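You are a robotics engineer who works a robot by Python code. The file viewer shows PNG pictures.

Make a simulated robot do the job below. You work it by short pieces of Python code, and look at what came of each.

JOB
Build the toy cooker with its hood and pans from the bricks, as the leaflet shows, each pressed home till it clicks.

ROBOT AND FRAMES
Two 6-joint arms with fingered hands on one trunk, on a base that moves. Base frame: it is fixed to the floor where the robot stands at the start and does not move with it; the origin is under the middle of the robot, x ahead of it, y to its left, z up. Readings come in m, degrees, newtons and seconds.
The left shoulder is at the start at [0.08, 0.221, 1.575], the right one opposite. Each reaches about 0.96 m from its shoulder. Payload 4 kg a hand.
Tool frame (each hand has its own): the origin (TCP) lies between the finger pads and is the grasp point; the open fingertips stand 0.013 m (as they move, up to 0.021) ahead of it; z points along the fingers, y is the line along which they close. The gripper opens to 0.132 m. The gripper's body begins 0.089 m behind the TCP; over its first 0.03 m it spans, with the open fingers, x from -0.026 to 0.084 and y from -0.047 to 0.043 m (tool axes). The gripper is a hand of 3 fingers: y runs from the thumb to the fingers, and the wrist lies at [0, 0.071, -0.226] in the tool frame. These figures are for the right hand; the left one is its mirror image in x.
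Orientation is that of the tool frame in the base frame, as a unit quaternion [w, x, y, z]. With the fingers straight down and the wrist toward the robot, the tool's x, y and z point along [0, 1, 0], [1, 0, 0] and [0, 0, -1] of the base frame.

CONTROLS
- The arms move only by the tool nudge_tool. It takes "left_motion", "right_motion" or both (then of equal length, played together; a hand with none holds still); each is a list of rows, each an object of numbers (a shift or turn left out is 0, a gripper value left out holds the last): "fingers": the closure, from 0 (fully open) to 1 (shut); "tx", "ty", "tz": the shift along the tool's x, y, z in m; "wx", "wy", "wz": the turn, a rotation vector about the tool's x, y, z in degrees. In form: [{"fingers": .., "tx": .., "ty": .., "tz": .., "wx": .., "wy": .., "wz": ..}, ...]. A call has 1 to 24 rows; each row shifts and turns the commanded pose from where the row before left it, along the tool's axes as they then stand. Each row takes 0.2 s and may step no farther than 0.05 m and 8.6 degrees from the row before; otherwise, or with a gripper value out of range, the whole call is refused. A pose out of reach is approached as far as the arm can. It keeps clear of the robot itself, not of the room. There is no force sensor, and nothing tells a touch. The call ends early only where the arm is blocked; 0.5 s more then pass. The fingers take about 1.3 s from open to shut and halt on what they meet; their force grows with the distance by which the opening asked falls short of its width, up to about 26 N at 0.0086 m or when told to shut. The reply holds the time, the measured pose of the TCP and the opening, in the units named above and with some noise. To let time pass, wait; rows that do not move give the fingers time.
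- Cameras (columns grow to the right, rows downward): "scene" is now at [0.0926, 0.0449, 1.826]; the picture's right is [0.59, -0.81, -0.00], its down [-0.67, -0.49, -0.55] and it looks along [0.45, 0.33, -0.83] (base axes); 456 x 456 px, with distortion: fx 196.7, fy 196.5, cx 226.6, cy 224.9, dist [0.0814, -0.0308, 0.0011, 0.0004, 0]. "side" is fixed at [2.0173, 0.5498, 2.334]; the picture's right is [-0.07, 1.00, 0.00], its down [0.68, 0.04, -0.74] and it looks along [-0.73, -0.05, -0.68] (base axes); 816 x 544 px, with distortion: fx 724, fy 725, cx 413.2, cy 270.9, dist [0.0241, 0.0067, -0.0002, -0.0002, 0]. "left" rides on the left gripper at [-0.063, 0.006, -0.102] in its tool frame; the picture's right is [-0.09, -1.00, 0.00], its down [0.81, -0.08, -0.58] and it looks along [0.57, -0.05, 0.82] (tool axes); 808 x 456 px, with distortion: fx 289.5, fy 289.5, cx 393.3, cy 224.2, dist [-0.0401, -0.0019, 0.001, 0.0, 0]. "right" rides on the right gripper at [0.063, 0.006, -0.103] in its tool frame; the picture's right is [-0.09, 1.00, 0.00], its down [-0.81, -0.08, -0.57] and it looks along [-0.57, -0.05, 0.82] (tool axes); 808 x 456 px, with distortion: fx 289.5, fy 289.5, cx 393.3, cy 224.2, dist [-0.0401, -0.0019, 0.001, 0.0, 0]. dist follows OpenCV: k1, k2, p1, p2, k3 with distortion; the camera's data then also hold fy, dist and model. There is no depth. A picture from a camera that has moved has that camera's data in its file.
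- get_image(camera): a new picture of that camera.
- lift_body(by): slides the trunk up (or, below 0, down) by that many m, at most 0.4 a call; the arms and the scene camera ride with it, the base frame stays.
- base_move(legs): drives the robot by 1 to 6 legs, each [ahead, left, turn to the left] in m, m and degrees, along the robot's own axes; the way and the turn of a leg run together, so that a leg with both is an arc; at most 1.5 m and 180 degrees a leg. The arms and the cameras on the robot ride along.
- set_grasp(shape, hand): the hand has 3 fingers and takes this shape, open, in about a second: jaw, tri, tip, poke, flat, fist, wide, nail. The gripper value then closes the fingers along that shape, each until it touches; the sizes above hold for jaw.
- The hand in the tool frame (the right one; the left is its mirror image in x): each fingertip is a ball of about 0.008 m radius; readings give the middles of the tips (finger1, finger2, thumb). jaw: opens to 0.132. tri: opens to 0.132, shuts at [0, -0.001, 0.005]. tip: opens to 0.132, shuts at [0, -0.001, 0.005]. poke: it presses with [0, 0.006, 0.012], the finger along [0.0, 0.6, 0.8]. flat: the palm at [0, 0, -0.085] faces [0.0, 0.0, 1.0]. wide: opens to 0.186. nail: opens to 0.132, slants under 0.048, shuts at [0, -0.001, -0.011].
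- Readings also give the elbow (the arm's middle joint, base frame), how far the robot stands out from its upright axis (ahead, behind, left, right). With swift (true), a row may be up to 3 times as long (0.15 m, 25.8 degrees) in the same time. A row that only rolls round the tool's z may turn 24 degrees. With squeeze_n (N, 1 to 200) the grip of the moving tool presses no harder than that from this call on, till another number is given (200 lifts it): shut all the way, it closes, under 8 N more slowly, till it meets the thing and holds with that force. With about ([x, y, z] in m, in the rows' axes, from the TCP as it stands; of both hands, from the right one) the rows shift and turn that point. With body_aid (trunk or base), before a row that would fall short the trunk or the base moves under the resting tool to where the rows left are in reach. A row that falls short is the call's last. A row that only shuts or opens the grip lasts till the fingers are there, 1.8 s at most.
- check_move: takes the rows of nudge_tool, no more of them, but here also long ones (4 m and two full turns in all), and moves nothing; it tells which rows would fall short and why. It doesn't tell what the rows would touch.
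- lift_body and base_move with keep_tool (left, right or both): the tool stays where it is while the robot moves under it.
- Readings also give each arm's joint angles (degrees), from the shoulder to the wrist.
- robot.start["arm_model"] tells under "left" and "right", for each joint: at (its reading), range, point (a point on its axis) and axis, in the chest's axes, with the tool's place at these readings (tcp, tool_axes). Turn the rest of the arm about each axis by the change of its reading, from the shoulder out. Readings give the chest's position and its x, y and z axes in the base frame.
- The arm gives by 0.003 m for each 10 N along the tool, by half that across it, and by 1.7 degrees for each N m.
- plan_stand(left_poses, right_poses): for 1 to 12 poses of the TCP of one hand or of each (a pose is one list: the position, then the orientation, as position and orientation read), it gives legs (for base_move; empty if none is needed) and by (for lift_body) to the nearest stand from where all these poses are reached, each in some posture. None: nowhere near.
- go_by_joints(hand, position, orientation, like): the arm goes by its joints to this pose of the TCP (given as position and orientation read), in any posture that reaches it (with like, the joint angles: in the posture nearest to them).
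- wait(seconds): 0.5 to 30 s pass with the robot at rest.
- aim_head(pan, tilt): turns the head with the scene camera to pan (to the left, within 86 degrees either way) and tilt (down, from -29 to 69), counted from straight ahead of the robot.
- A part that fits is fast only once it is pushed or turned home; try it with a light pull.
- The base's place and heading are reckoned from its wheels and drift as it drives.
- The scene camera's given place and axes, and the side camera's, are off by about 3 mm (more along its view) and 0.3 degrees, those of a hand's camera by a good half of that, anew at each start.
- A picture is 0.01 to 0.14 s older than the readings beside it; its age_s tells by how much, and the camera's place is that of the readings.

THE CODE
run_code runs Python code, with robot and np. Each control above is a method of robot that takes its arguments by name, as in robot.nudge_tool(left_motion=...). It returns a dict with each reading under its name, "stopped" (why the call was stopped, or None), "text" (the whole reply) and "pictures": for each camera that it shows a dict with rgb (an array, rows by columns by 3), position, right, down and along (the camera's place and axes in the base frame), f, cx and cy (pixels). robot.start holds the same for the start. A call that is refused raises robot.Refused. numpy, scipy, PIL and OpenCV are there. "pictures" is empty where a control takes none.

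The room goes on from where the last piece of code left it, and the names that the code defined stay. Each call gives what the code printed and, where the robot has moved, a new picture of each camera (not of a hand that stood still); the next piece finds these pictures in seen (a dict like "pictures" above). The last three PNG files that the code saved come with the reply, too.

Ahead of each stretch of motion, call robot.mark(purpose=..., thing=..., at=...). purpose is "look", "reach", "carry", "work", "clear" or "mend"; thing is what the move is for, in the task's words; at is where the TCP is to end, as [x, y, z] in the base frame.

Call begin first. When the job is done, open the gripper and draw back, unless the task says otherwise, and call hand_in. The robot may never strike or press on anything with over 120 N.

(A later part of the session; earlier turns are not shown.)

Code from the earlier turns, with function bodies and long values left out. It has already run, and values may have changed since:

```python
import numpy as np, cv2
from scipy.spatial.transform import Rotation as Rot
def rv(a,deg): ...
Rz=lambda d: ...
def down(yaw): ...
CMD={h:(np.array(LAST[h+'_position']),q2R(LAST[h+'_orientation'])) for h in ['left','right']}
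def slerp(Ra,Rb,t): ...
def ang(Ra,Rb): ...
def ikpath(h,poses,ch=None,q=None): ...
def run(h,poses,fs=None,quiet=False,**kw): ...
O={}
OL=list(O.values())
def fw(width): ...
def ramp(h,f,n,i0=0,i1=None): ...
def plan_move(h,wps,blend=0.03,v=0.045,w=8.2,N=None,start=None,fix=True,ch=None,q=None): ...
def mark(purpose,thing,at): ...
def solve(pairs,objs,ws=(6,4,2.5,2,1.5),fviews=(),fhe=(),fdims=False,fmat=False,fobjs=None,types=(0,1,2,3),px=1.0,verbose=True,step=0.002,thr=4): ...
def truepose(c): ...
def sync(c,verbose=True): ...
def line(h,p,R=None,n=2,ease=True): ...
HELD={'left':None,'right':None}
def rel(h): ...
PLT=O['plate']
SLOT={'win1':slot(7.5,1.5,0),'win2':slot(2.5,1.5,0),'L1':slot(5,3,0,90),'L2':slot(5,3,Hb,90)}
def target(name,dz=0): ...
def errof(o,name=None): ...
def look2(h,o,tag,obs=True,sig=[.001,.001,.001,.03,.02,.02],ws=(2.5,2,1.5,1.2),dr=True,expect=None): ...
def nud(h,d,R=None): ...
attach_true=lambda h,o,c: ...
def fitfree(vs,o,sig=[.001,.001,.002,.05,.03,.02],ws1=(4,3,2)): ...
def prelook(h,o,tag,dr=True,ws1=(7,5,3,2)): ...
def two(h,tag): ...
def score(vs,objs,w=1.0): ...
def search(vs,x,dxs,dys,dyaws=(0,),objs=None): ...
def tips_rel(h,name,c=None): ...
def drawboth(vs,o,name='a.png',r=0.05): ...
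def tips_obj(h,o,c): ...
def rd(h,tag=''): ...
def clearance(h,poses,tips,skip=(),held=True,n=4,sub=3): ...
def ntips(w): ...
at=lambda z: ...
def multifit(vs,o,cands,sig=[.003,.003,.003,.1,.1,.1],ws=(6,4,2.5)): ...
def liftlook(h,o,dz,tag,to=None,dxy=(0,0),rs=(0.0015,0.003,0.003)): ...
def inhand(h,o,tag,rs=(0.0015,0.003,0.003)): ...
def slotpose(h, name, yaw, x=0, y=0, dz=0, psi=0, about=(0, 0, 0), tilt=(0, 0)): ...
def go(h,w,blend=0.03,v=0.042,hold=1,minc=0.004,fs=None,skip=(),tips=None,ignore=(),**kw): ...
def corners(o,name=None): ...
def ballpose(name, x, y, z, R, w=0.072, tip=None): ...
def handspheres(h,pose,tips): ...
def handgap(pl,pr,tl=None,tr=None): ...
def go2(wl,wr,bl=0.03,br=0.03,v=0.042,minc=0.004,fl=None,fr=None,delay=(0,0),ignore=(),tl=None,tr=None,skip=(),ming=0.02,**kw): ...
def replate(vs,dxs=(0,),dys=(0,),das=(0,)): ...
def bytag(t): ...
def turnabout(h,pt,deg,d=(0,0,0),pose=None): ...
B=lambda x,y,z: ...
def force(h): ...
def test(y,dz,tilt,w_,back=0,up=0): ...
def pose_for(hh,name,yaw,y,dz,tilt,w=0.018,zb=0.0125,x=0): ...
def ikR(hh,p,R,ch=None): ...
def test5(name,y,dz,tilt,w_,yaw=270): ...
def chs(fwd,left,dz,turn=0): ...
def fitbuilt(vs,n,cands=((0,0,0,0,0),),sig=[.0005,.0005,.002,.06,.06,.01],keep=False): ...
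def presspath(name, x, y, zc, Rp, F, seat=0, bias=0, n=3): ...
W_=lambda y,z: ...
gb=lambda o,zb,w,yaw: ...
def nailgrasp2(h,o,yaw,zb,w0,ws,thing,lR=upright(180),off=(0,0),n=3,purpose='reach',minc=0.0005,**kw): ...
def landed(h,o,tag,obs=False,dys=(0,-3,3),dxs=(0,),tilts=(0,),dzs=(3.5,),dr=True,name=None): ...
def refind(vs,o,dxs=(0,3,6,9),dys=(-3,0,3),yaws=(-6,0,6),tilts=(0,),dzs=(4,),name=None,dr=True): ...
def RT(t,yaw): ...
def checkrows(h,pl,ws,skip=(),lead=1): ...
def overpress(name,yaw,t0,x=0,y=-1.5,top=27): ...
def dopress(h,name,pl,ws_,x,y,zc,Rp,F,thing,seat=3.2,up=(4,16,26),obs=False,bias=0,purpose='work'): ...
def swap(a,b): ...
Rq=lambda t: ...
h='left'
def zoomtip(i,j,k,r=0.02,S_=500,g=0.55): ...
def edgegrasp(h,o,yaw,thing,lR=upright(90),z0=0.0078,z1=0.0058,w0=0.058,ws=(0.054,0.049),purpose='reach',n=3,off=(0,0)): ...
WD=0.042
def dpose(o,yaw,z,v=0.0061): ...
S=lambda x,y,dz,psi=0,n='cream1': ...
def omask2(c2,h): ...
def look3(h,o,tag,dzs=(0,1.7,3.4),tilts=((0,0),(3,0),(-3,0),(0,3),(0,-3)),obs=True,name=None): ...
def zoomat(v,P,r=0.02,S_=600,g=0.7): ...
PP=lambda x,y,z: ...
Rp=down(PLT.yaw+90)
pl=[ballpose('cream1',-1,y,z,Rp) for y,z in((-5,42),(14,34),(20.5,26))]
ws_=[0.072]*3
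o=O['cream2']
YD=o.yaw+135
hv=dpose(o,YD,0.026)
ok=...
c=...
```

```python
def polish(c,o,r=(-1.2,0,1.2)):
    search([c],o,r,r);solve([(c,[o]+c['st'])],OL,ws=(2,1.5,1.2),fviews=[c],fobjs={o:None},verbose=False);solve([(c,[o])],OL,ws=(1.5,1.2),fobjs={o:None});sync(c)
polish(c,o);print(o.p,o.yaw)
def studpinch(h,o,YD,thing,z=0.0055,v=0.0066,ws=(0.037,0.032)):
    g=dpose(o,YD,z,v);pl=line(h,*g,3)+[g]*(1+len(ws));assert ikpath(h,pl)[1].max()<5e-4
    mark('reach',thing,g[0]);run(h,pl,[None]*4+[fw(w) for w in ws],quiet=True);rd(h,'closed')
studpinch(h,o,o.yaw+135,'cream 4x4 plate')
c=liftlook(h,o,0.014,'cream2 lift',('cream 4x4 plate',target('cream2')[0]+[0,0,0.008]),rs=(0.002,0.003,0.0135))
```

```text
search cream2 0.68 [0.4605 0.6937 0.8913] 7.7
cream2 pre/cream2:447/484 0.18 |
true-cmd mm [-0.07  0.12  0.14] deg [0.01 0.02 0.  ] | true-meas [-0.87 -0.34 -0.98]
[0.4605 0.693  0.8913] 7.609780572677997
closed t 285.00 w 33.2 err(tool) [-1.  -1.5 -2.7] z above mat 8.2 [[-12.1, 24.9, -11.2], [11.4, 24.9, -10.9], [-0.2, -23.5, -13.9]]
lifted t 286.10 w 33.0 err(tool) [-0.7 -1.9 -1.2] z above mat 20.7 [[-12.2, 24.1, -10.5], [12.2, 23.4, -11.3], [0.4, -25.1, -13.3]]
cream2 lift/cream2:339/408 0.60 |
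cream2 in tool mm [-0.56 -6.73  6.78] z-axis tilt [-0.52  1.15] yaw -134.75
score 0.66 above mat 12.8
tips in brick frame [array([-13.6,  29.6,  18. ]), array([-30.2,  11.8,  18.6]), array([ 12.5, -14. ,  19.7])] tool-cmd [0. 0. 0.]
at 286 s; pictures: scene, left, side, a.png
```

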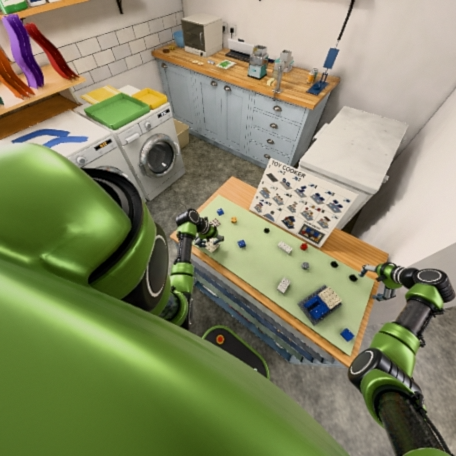

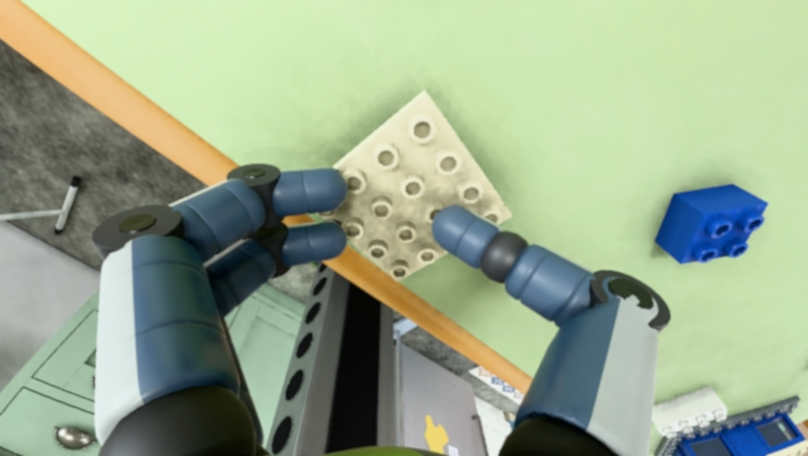

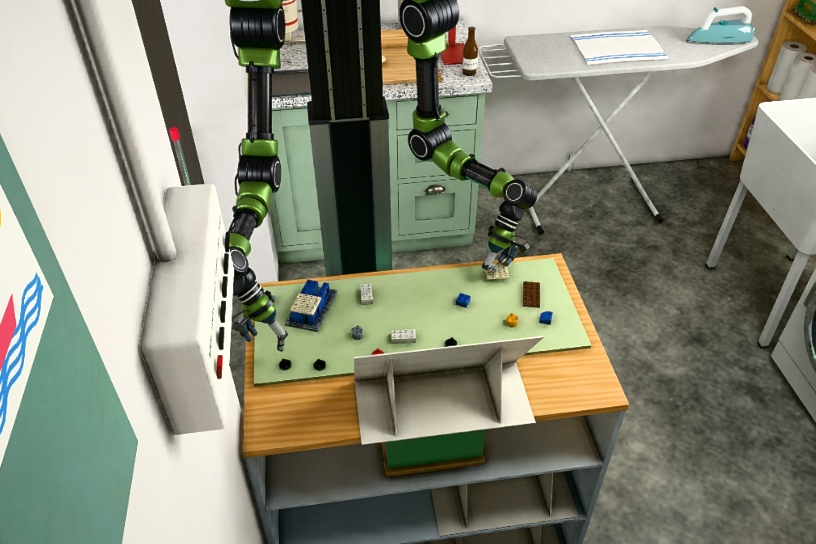

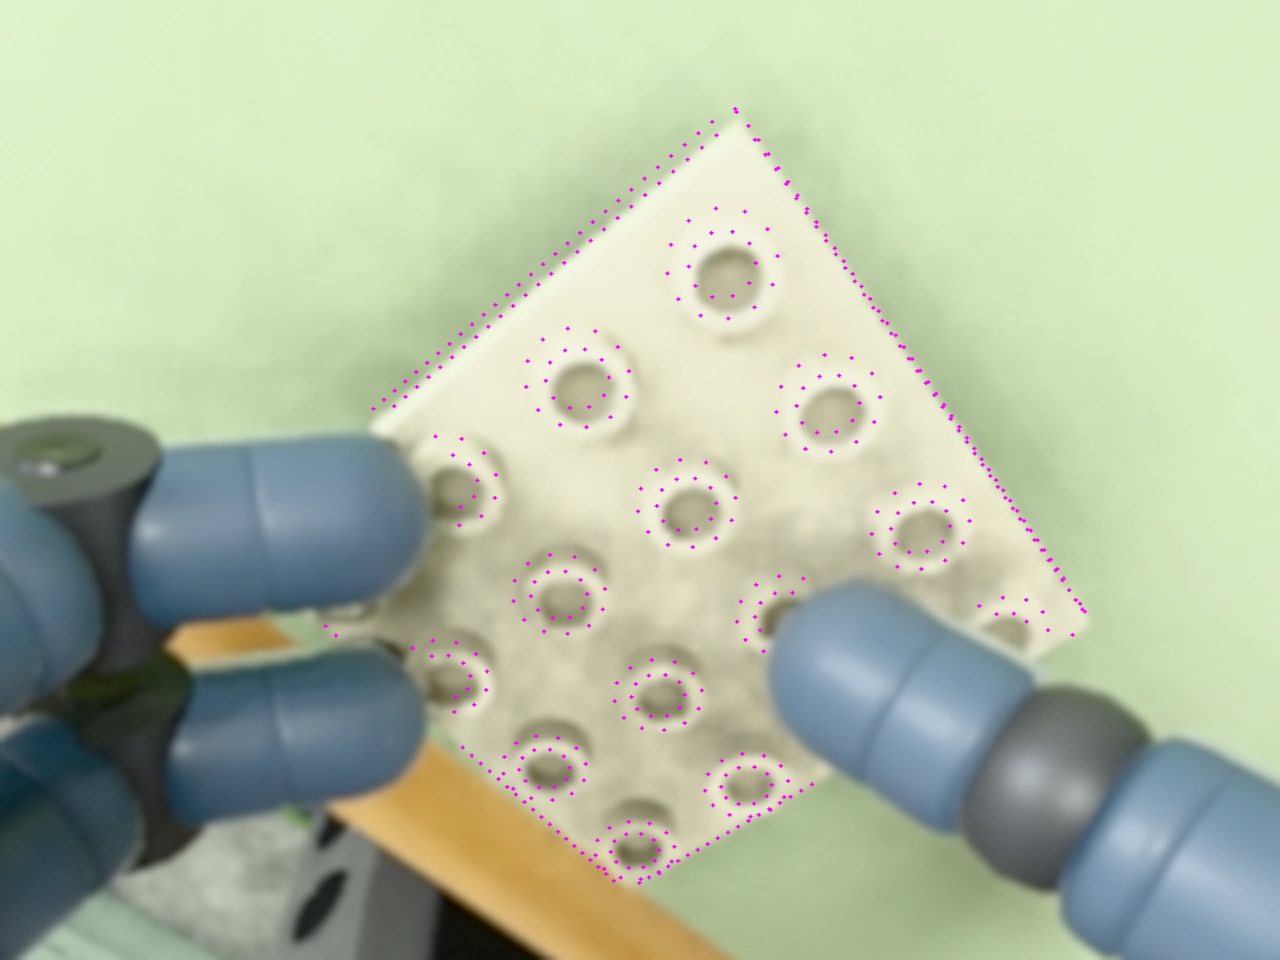

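```python
pt,Rt_=truepose(c);multifit([c],o,[(o.p+Rt_@np.array([dx,dy,0])/1000,Rz(o.yaw)) for dx in(0,0.8,1.6) for dy in(-0.8,0,0.8)],sig=[.002,.002,.002,.02,.02,.03],ws=(3,2));attach_true(h,o,c);rel(h)
YL=PLT.yaw+135
S=lambda x,y,dz,psi=0,n='cream2':slotpose(h,n,YL,x,y,dz,psi)
w=[(CMD[h][0]+[0.015,-0.04,0.035],CMD[h][1]),S(-25,85,24,5),S(-4,0,20),S(-3.5,0,10)]
ok=go(h,w,blend=0.025,v=0.04,minc=0.002)
if ok: vs=look2(h,o,'cream2 hover',ws=(3.5,2,1.5,1.2));corners(o);rd(h)
```

```text
cream2 lift/cream2:331/405 0.53 |
cream2 in tool mm [-0.64 -6.67  6.5 ] z-axis tilt [-0.17  0.68] yaw -134.87
left 16 rows; max err 0.0000 q4 min 86 q6 min -89.6 q7 [ 98. 150.] bad rows [] z min 0.926
clear mm: cream1 3.6 held@14.0 | L2 5.8 held@14.0 | b4 5.8 held@14.0 | win1 5.8 held@14.0
left t=290.4 pos [0.5944 0.1888 0.9544] err mm [ 2.9 -0.3  1.8] rot err [-0.24  0.36 -0.1 ] grip 0.0317 q [-41.9, 10.8, 0.0, 86.9, 18.4, -62.6, 150.7] chest z 1.5363 stopped None
cream2 hover/cream2:193/394 0.66 | cream2 hover/plate:250/259 0.65 | cream2 hover obs/cream2:231/316 0.48 | cream2 hover obs/plate:657/672 0.27 |
ERR (array([-1.09, -0.54, 12.17]), array([-0.4 ,  0.08, -0.33])) sd [0.2  0.2  0.21] | plate [0.6305 0.177  0.8913] -10.8 | tool-cmd (plate axes) [ 2.31 -0.78  1.4 ] in tool [-0.68 -6.81  5.7 ]
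corners [[-33.15, -32.24, 12.44], [30.61, -32.6, 12.35], [-32.78, 31.52, 11.99], [30.97, 31.15, 11.9], [-33.14, -32.19, 18.84], [30.62, -32.56, 18.75], [-32.78, 31.56, 18.39], [30.98, 31.2, 18.3]]
 t 290.40 w 31.7 err(tool) [-2.2 -1.9 -1.8] z above mat 63.1 [[-12.0, 24.0, -9.9], [12.2, 23.4, -11.3], [-0.4, -24.7, -11.1]]
at 290 s; pictures: scene, left, side, a.png
```

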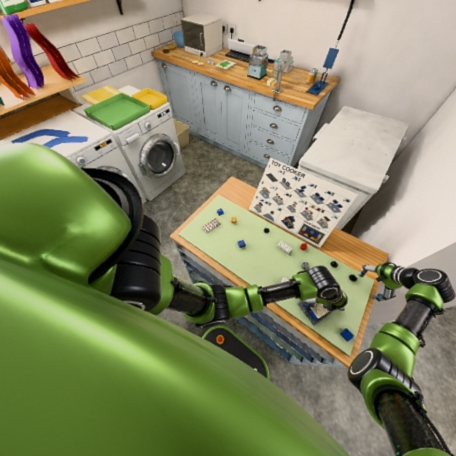

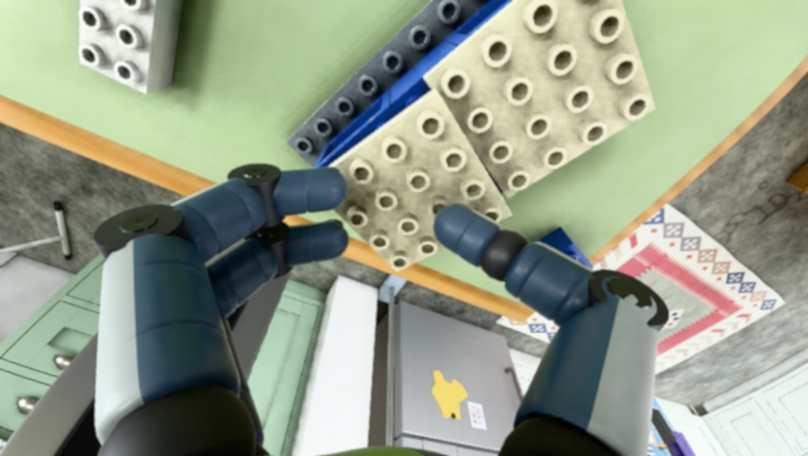

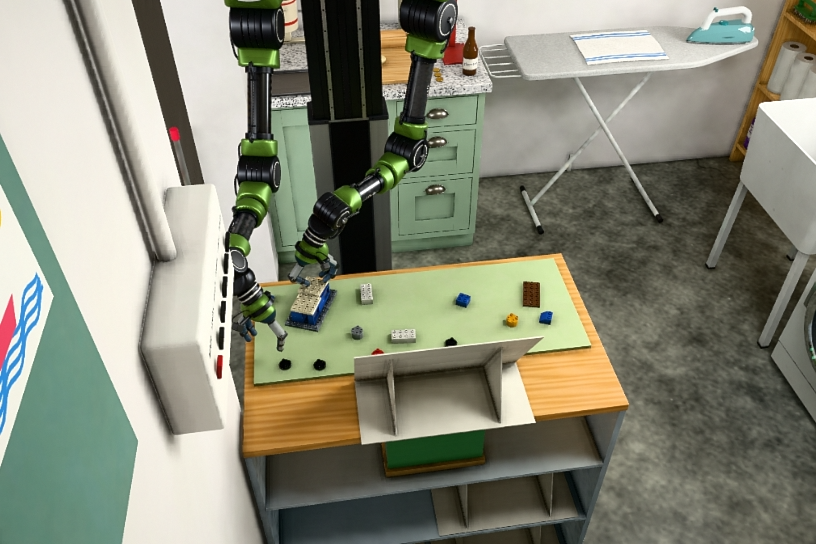

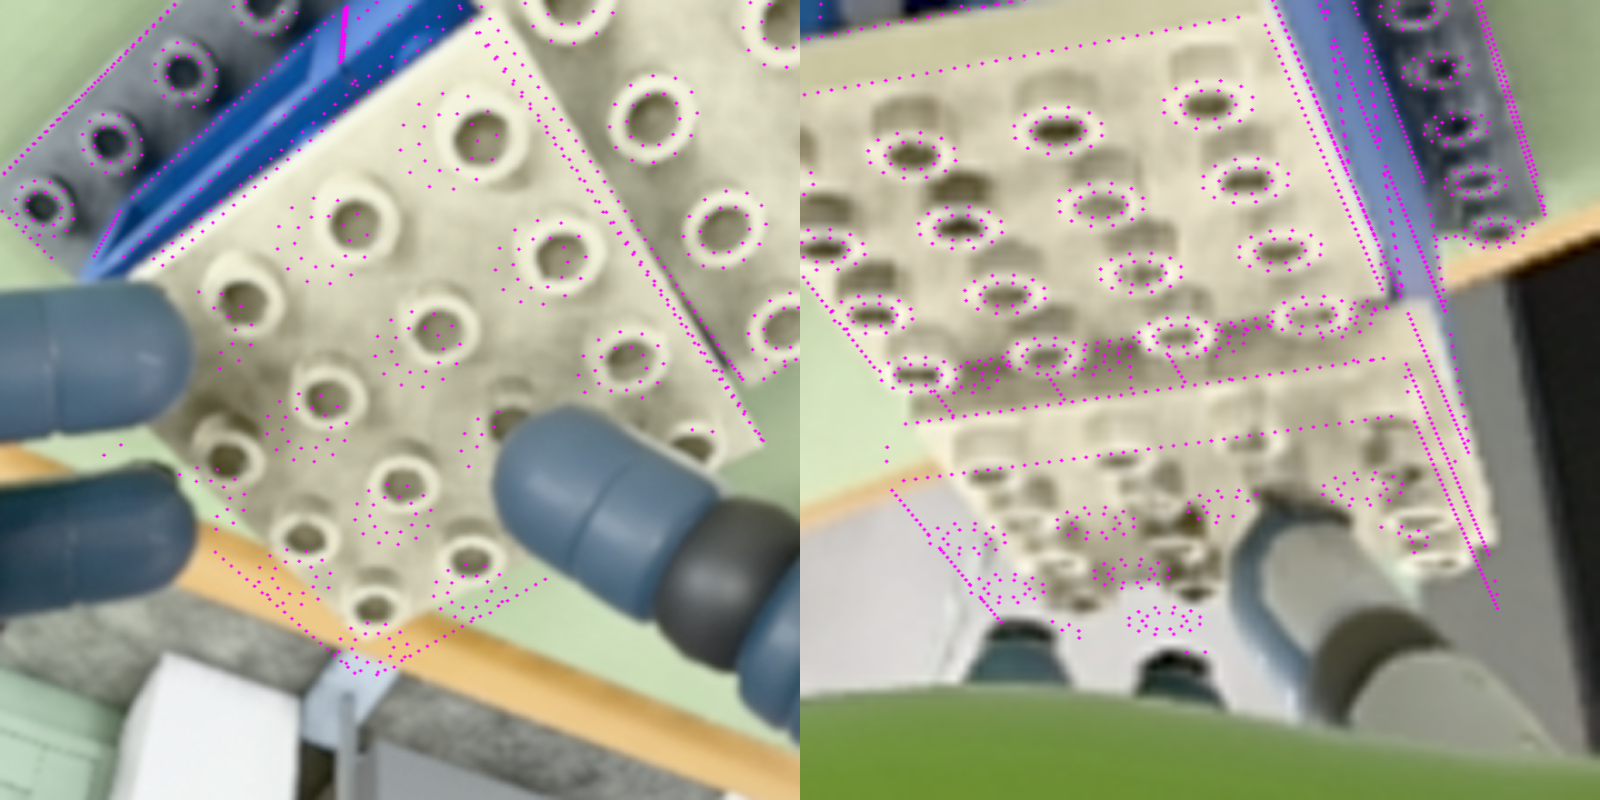

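```python
HELD[h]=None;o.state='held'
p,R=target('cream2')
c_=[(p+PLT.R@np.array([dx,dy,dz])/1000,Rz(a+1e-9)@PLT.R@rv([0,1,0],t+1e-9)@PLT.R.T@R) for dx in(-4,-1) for dy in(-6,-3,0) for a in(-3,0,3) for dz,t in((4,0),(5.5,-2.5),(7,-6))]
sc=multifit(vs,o,c_,sig=[.003,.003,.002,.06,.06,.1],ws=(5,3,2));fitfree(vs,o,sig=[.001,.001,.001,.05,.03,.03],ws1=(2,));print('score %.2f'%score(vs,[o]));corners(o);drawboth(vs,o,r=0.06);tips_obj(h,o,vs[0])
```

```text
cream2 hover/cream2:396/409 0.23 | cream2 hover obs/cream2:423/423 0.37 |
cream2 hover/cream2:396/410 0.21 | cream2 hover obs/cream2:419/423 0.35 |
ERR cream2 (array([ 0.45, -2.61,  5.2 ]), array([ 0.53, -2.17, -3.33])) sd [0.16 0.16 0.11] plate [0.6306 0.177  0.8913] -10.75
score 0.77
corners [[-33.2, -32.58, 3.67], [30.4, -36.3, 6.07], [-29.51, 31.07, 4.33], [34.1, 27.35, 6.73], [-33.45, -32.63, 10.06], [30.16, -36.35, 12.46], [-29.75, 31.02, 10.73], [33.86, 27.3, 13.13]]
tips in brick frame [array([-15.9,  31.1,  23.2]), array([-31.6,  12.7,  25.5]), array([ 12.6, -10. ,  23.1])] tool-cmd [ 2.2 -1.3  1.4]
at 290 s; pictures: a.png
```

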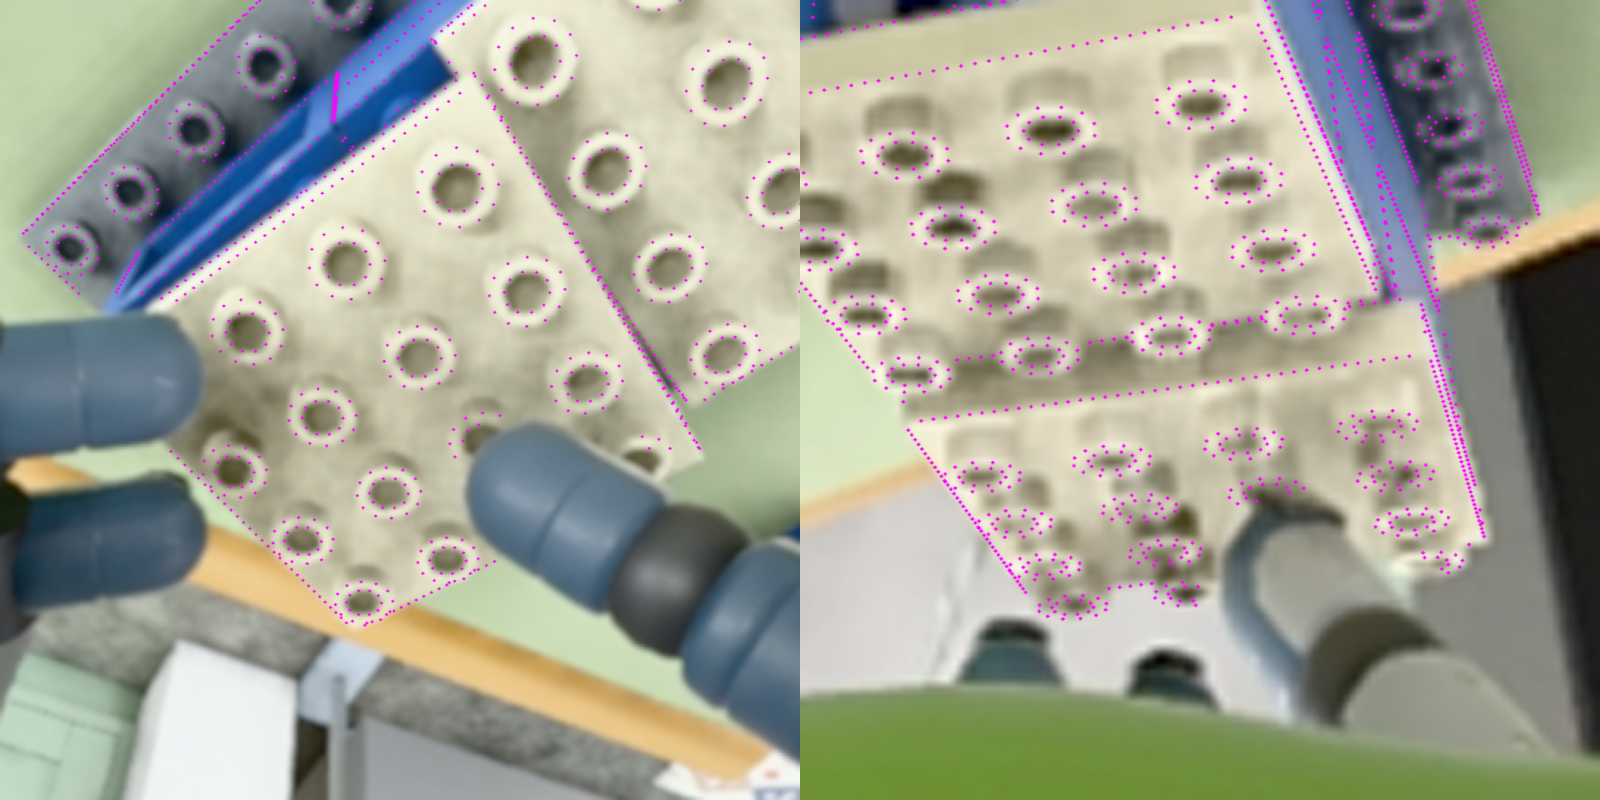

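```python
sync(vs[0]);o.state='loose'
def dpose2(o,yaw,z,v=0.0066):
    R=min((o.R@Rz(45+s)@down(0) for s in(0,90,180,270)),key=lambda R:ang(R,down(yaw)));return (o.p+R[:,1]*v-R[:,2]*z,R)
g=dpose2(o,YL,0.0052);print(ang(g[1],CMD[h][1]))
pl=[dpose2(o,YL,0.012),dpose2(o,YL,0.008),g,g,g,g];clearance(h,pl,ntips(WD),skip=(o,))
mark('mend','cream 4x4 plate',g[0]);run(h,pl,[fw(WD),None,None,None,fw(0.037),fw(0.031)],quiet=True);rd(h,'closed')
vs=two(h,'cream2 repinch');o.state='held';replate(vs);multifit(vs,o,[(o.p+PLT.R@np.array([dx,dy,0])/1000,o.R) for dx in(-1,0,1) for dy in(-1,0,1)],sig=[.002,.002,.002,.05,.05,.05],ws=(3,2));fitfree(vs,o,ws1=(2,));corners(o);tips_obj(h,o,vs[0]);drawboth(vs,o,r=0.06)
```

```text
true-cmd mm [ 2.2  -1.26  1.38] deg [-0.15  0.45 -0.16] | true-meas [-0.72 -0.96 -0.38]
4.288444531025279
clear mm: win1 8.4 f0.0.00@2.0 | b4 9.0 T0.0.00@2.0 | L2 9.0 T0.0.00@2.0 | cream1 11.2 T0.0.00@2.0
closed t 292.50 w 34.2 err(tool) [ 0.5  0.7 -1.7] z above mat 56.7 [[-11.0, 24.6, -11.0], [12.2, 25.0, -11.2], [0.8, -24.3, -13.9]]
search plate 0.69 [0.6313 0.1773 0.8913] -10.9
plate [0.6304 0.1775 0.8913] -10.97 score 0.67
cream2 repinch/cream2:378/393 0.22 | cream2 repinch obs/cream2:343/346 0.41 |
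cream2 repinch/cream2:377/393 0.22 | cream2 repinch obs/cream2:336/341 0.39 |
ERR cream2 (array([ 0.31, -2.69,  5.15]), array([ 1.28, -1.86, -2.54])) sd [0.16 0.16 0.12] plate [0.6305 0.1775 0.8913] -10.94
corners [[-32.92, -33.11, 3.4], [30.74, -35.96, 5.43], [-30.12, 30.57, 4.87], [33.54, 27.72, 6.9], [-33.13, -33.25, 9.8], [30.53, -36.09, 11.83], [-30.33, 30.43, 11.26], [33.33, 27.59, 13.29]]
tips in brick frame [array([-14.5,  29.8,  16.3]), array([-31.3,  13.7,  16.6]), array([ 11.5, -13.2,  19.8])] tool-cmd [-0.6  0.3  0.4]
at 292 s; pictures: scene, left, side, a.png
```

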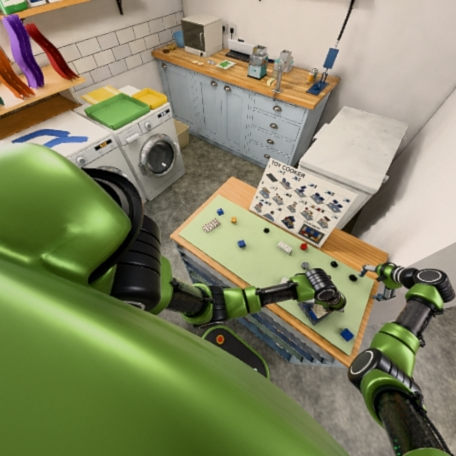

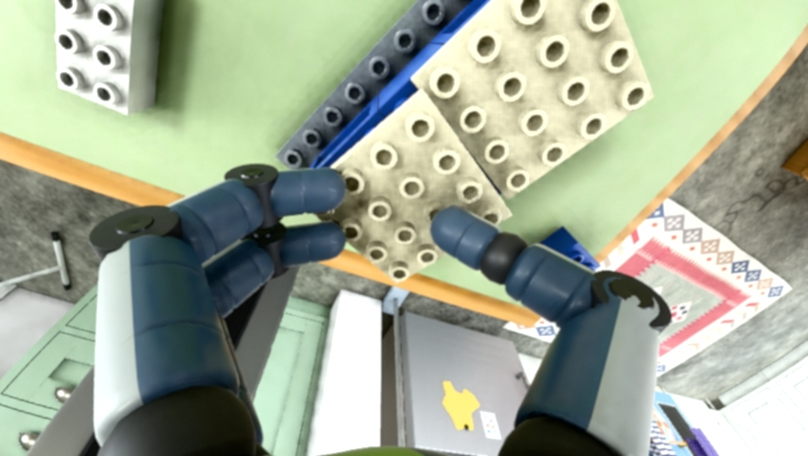

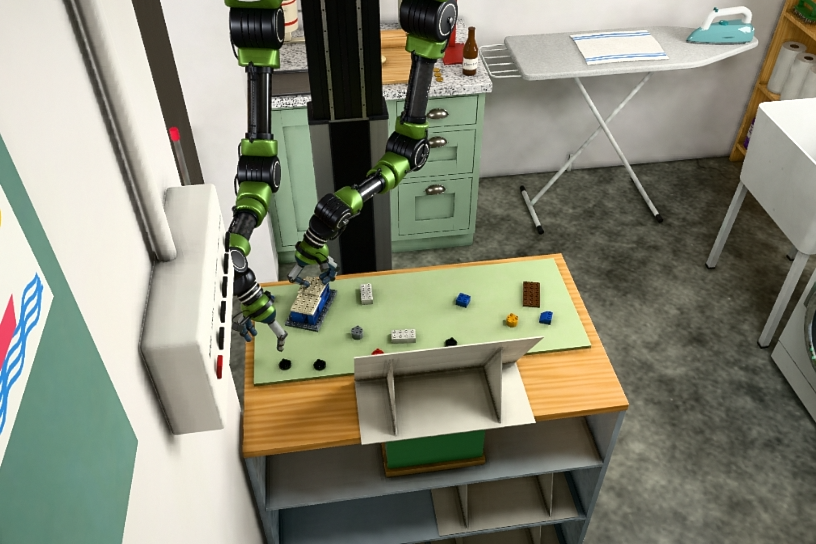

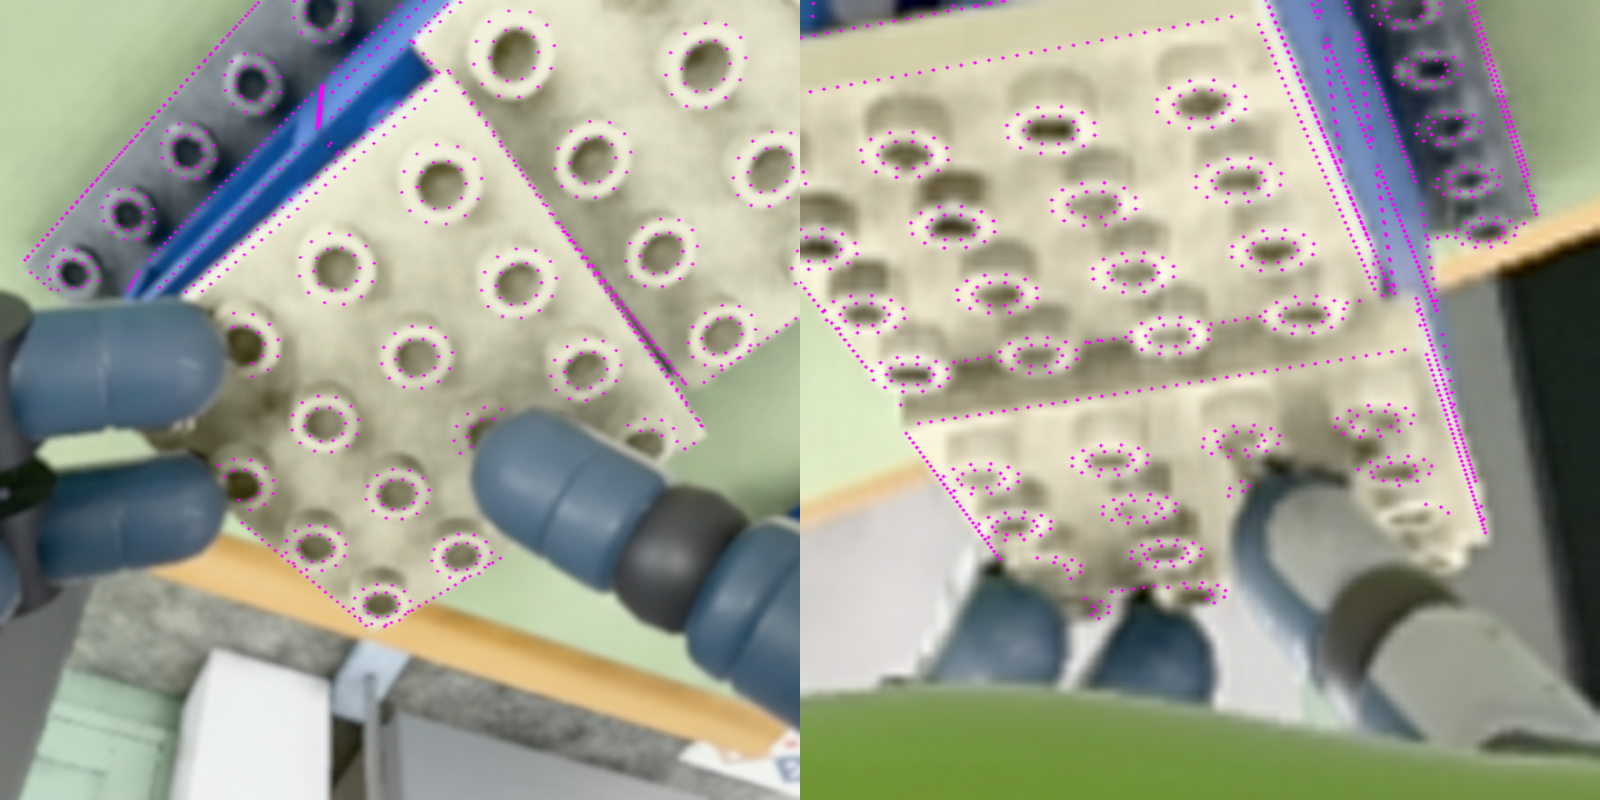

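```python
import inspect
print(h,o.name,YL,errof(o));attach_true(h,o,vs[0]);sync(vs[0])
print('in tool',(HELD[h][1]*1000).round(2), Rot.from_matrix(HELD[h][2]).as_euler('xyz',degrees=True).round(1))
print(SLOT['cream1'],SLOT['cream2'])
corners(o,'cream2');drawboth(vs,o)
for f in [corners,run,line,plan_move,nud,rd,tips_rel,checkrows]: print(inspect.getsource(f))
```

```text
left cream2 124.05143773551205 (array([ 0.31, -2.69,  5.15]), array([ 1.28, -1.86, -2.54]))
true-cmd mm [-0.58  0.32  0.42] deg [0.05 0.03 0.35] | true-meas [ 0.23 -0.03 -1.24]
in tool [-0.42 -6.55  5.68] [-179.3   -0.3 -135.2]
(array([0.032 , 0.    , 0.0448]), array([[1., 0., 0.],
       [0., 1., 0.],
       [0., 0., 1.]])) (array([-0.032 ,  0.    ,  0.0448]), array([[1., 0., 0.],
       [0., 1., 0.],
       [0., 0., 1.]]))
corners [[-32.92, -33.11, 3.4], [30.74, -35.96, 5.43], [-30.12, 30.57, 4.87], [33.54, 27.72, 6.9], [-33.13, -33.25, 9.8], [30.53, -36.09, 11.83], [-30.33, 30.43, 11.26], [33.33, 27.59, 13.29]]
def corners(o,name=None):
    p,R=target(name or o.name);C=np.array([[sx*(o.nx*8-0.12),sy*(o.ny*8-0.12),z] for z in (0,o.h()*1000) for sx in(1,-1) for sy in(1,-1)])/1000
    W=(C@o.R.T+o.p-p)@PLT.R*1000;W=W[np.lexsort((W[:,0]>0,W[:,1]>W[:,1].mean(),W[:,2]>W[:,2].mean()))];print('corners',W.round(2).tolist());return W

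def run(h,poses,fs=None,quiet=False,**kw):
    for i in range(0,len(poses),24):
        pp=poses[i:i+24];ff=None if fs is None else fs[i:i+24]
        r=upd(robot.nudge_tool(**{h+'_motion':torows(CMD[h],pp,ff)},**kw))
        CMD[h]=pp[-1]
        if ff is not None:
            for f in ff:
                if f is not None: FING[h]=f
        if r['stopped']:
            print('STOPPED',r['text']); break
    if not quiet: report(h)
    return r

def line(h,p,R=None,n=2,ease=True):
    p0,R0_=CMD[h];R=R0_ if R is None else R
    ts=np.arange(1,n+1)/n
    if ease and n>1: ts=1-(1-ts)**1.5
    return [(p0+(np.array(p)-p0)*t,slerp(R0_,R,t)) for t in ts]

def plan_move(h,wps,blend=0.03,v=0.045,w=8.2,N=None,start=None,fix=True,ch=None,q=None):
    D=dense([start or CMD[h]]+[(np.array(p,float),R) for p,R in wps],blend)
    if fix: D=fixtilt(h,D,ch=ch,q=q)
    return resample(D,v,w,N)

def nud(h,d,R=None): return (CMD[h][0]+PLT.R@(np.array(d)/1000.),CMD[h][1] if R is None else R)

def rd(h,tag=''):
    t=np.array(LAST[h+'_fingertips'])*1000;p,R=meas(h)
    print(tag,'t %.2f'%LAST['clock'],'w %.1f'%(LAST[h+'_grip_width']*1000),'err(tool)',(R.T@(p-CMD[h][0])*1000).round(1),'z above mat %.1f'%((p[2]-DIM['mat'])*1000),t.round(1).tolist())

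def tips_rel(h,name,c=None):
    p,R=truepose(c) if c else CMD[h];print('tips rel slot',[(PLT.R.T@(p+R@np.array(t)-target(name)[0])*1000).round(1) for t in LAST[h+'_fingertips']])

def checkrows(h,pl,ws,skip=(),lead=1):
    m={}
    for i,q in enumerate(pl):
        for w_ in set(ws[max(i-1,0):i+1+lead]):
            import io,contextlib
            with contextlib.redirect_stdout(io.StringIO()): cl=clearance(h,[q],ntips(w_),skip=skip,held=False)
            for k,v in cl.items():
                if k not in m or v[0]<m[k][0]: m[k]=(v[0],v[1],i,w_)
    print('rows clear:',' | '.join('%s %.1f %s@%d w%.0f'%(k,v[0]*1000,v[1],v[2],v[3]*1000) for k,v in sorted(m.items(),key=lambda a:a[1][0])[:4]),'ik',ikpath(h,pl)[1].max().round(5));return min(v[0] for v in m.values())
at 292 s; pictures: a.png
```

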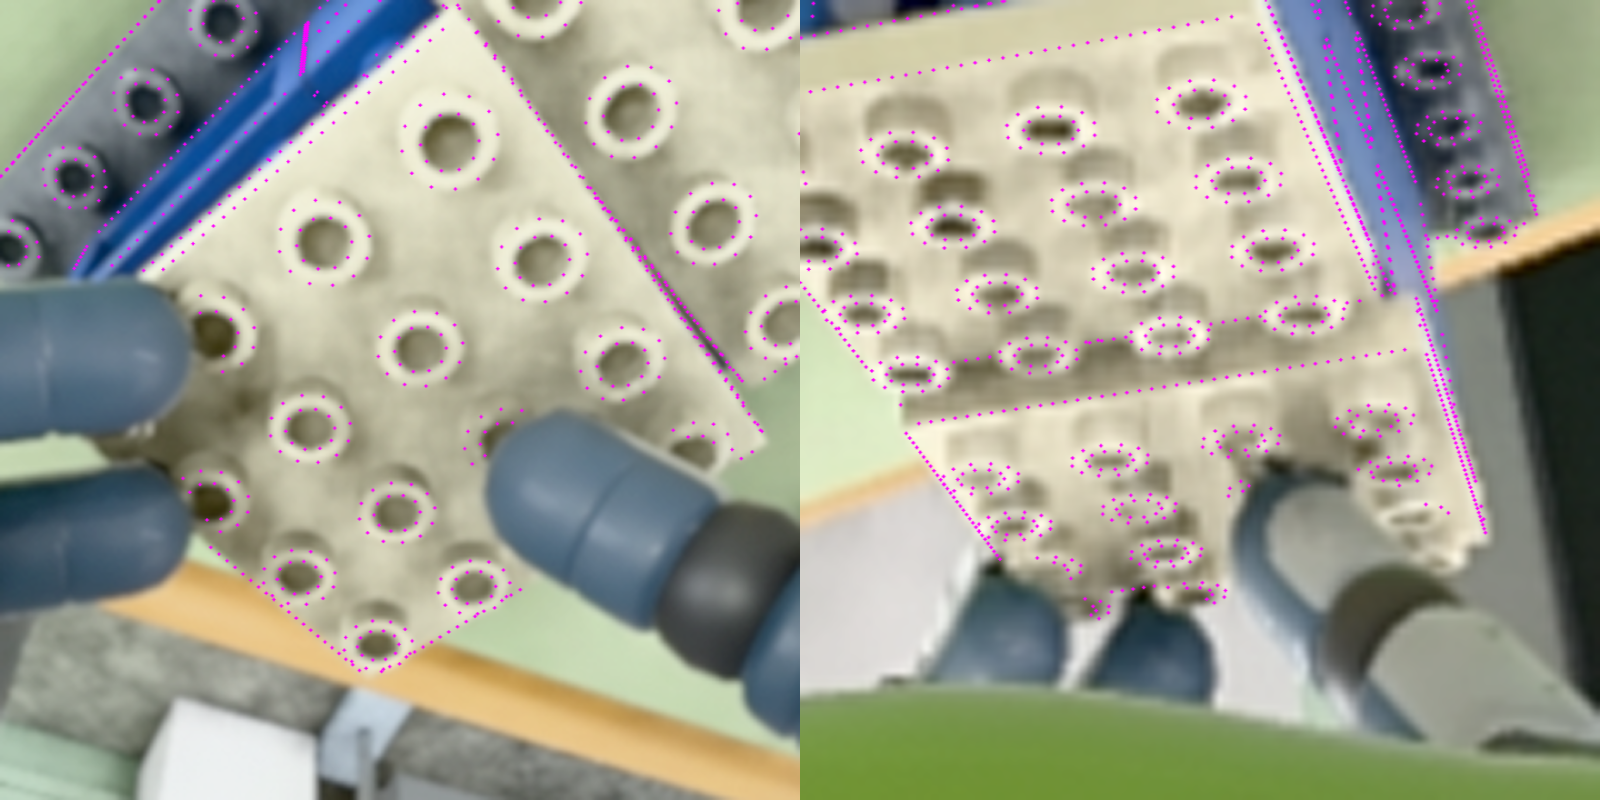

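```python
q1=nud(h,[-0.6,0.3,1.6]);q2=S(-1.2,-0.6,7.2,-0.6);q3=S(-1.0,0,6.6,0)
pl=[q1,q2,q3,q3];print(ikpath(h,pl)[1].max())
mark('mend','cream plate',q3[0]);run(h,pl,quiet=True);rd(h)
vs=look2(h,o,'cream2 squared');corners(o,'cream2')
```

```text
2.9217467896141546e-07
 t 293.90 w 32.7 err(tool) [0.5 0.5 1.3] z above mat 55.7 [[-13.0, 24.2, -10.7], [12.6, 23.6, -10.9], [0.3, -24.9, -13.0]]
cream2 squared/cream2:392/410 0.22 | cream2 squared/plate:250/254 0.60 | cream2 squared obs/cream2:376/376 0.28 | cream2 squared obs/plate:660/672 0.27 |
ERR (array([-0.97, -0.25,  4.37]), array([ 0.53, -0.23, -0.28])) sd [0.16 0.16 0.11] | plate [0.6304 0.1774 0.8913] -10.95 | tool-cmd (plate axes) [-0.46 -0.05 -1.46] in tool [-0.49 -7.04  6.48]
corners [[-33.01, -31.98, 3.95], [30.75, -32.29, 4.21], [-32.7, 31.78, 4.54], [31.06, 31.47, 4.8], [-33.04, -32.03, 10.35], [30.72, -32.35, 10.61], [-32.72, 31.72, 10.94], [31.04, 31.41, 11.2]]
at 294 s; pictures: scene, side, a.png
```

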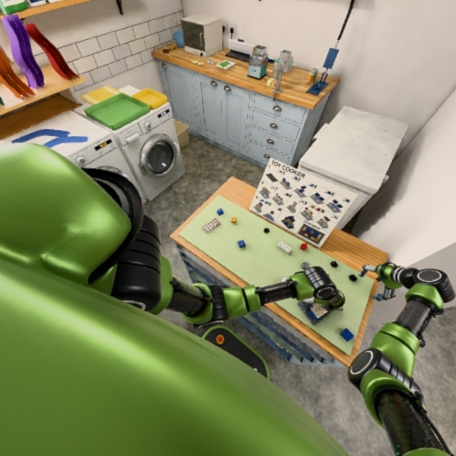

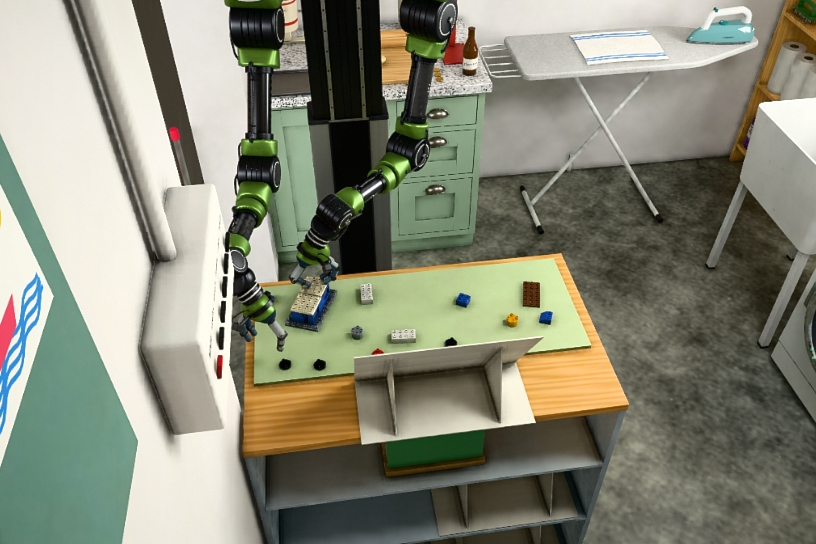

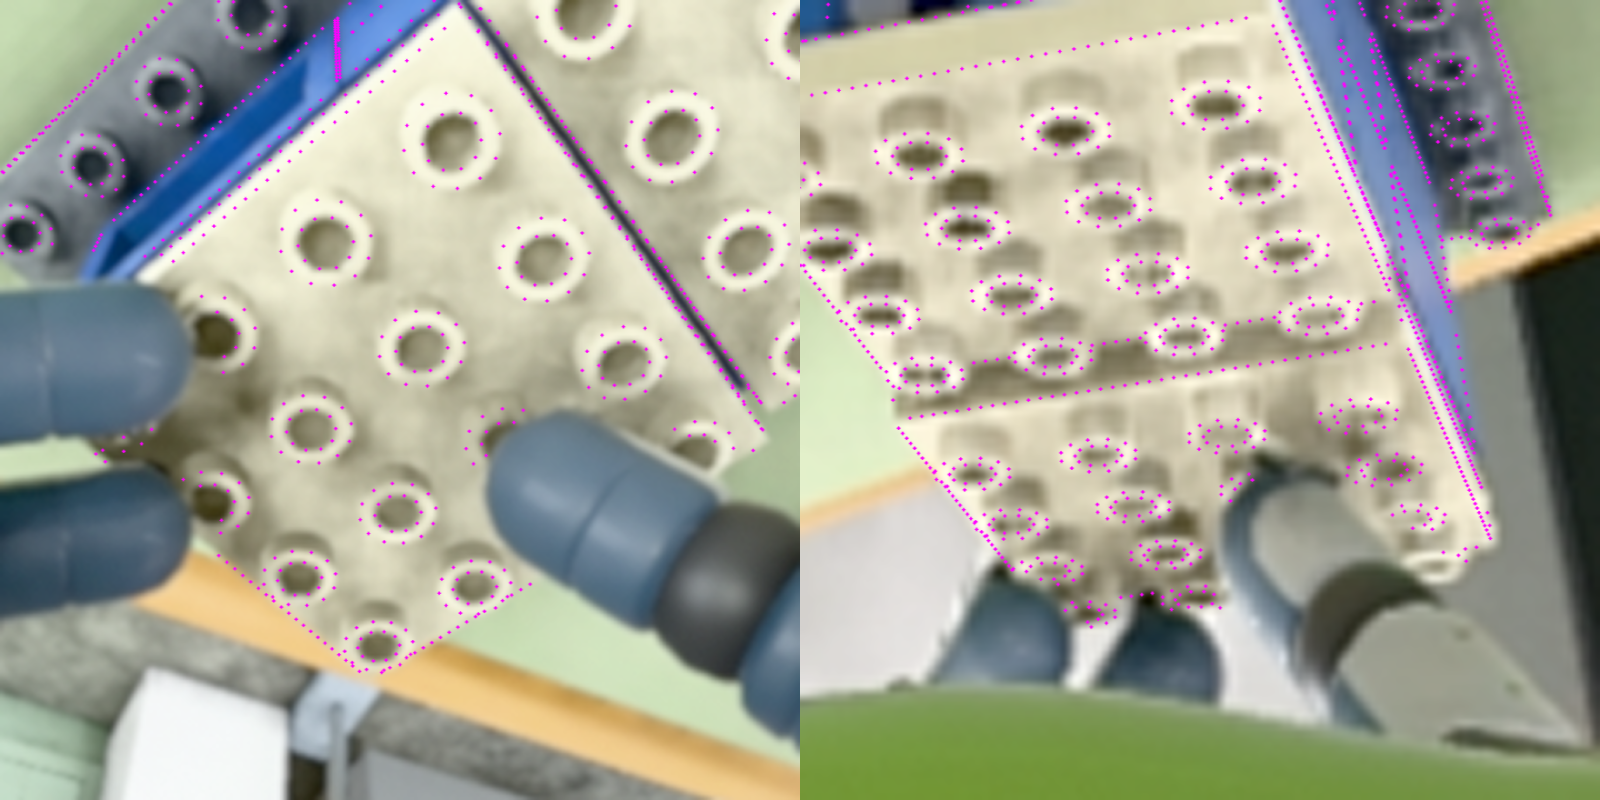

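```python
attach_true(h,o,vs[0]);sync(vs[0])
pl=[S(-0.1,0,4.3),S(0,0,2.5),S(0,0,0.8)];print(ikpath(h,pl)[1].max())
mark('carry','cream plate',pl[-1][0]);run(h,pl,quiet=True);rd(h);print('F',force(h))
vs=look2(h,o,'cream2 set',expect=target('cream2',0.0033));corners(o,'cream2')
```

```text
true-cmd mm [-0.46  0.04 -1.46] deg [ 0.02 -0.43 -0.33] | true-meas [ 0.26 -0.08 -0.19]
8.883715231546531e-06
 t 294.80 w 33.0 err(tool) [ 1.   0.3 -3.4] z above mat 55.3 [[-11.4, 25.5, -10.3], [12.6, 23.6, -10.9], [0.9, -24.1, -13.5]]
F 11.303373655220383
cream2 set/cream2:271/384 0.56 | cream2 set/plate:255/257 0.70 | cream2 set obs/cream2:283/283 0.29 | cream2 set obs/plate:661/672 0.31 |
ERR (array([ 0.56, -0.24,  4.32]), array([ 0.33, -0.63,  0.17])) sd [0.17 0.17 0.14] | plate [0.6305 0.1772 0.8913] -10.89 | tool-cmd (plate axes) [-0.75 -0.51  3.26] in tool [-1.44 -8.04  6.24]
corners [[-31.22, -32.22, 3.79], [32.53, -32.03, 4.49], [-31.41, 31.54, 4.16], [32.34, 31.73, 4.86], [-31.29, -32.25, 10.19], [32.46, -32.06, 10.89], [-31.48, 31.51, 10.56], [32.27, 31.69, 11.26]]
at 295 s; pictures: scene, side, a.png
```

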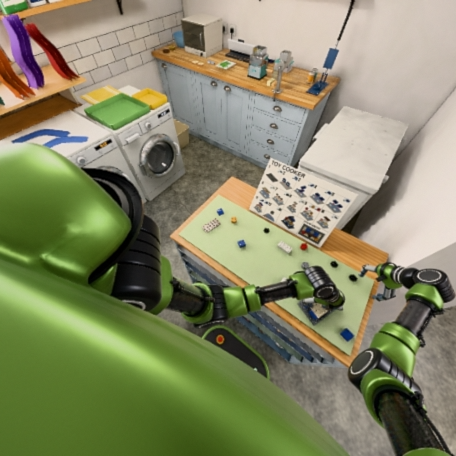

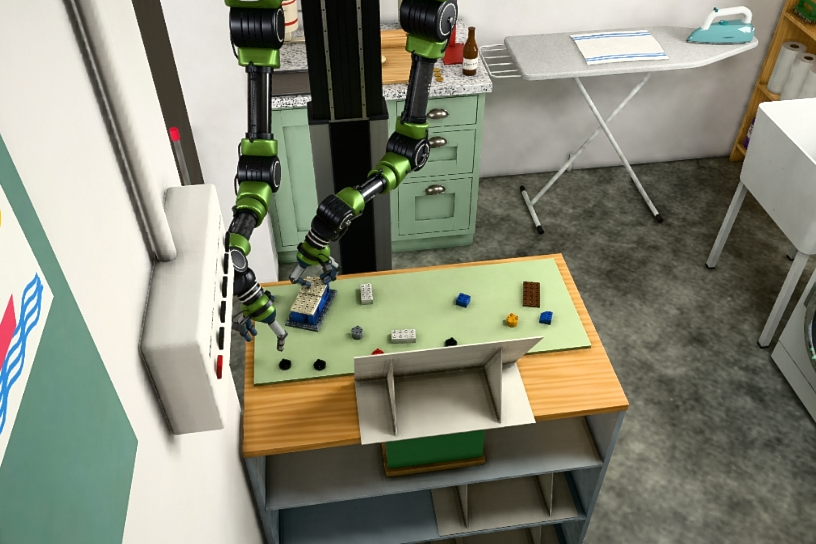

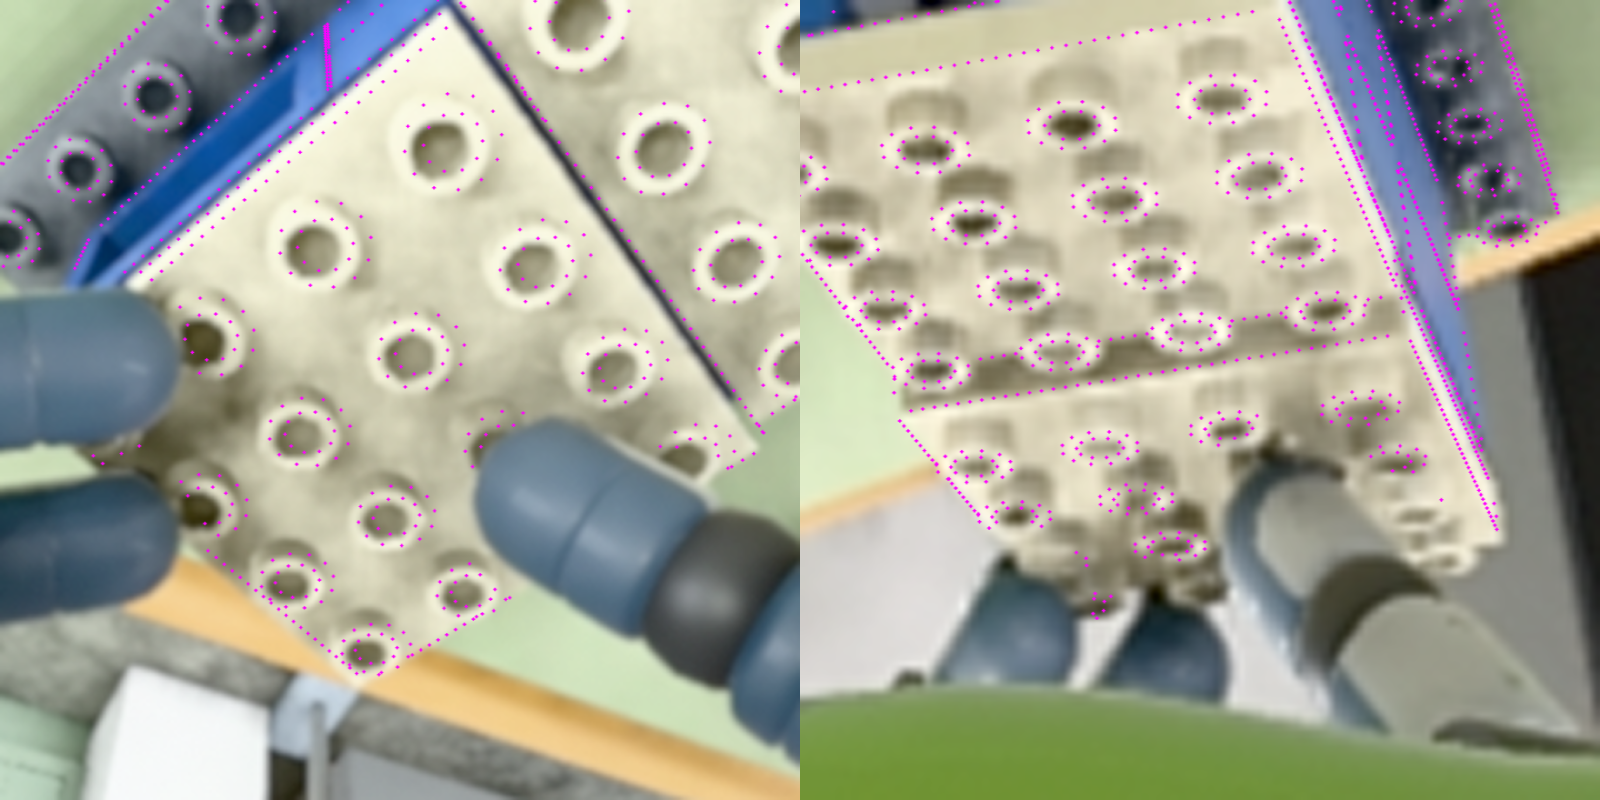

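```python
p,R=target('cream2')
c_=[(p+PLT.R@np.array([x,y,dz])/1000,R) for x,y,dz in [(-1,0,4),(-1,0,3.2),(0,0,3.2),(-0.5,-0.5,3.8),(-1.5,-0.3,4)]]
multifit(vs,o,c_,sig=[.001,.001,.002,.04,.04,.02],ws=(3,2));fitfree(vs,o,sig=[.0005,.0005,.001,.03,.03,.01],ws1=(2,));print(errof(o),'score %.2f'%score(vs,[o]));corners(o,'cream2');drawboth(vs,o)
```

```text
cream2 set/cream2:399/411 0.21 | cream2 set obs/cream2:271/272 0.26 |
cream2 set/cream2:399/411 0.22 | cream2 set obs/cream2:271/274 0.26 |
ERR cream2 (array([-0.94, -0.09,  4.15]), array([ 0.09, -0.12, -0.01])) sd [0.15 0.15 0.12] plate [0.6305 0.177  0.8913] -10.86
(array([-0.94, -0.09,  4.15]), array([ 0.09, -0.12, -0.01])) score 0.72
corners [[-32.83, -31.97, 4.03], [30.93, -31.98, 4.17], [-32.82, 31.79, 4.13], [30.94, 31.78, 4.26], [-32.84, -31.98, 10.43], [30.92, -31.99, 10.57], [-32.83, 31.78, 10.53], [30.93, 31.77, 10.66]]
at 295 s; pictures: a.png
```

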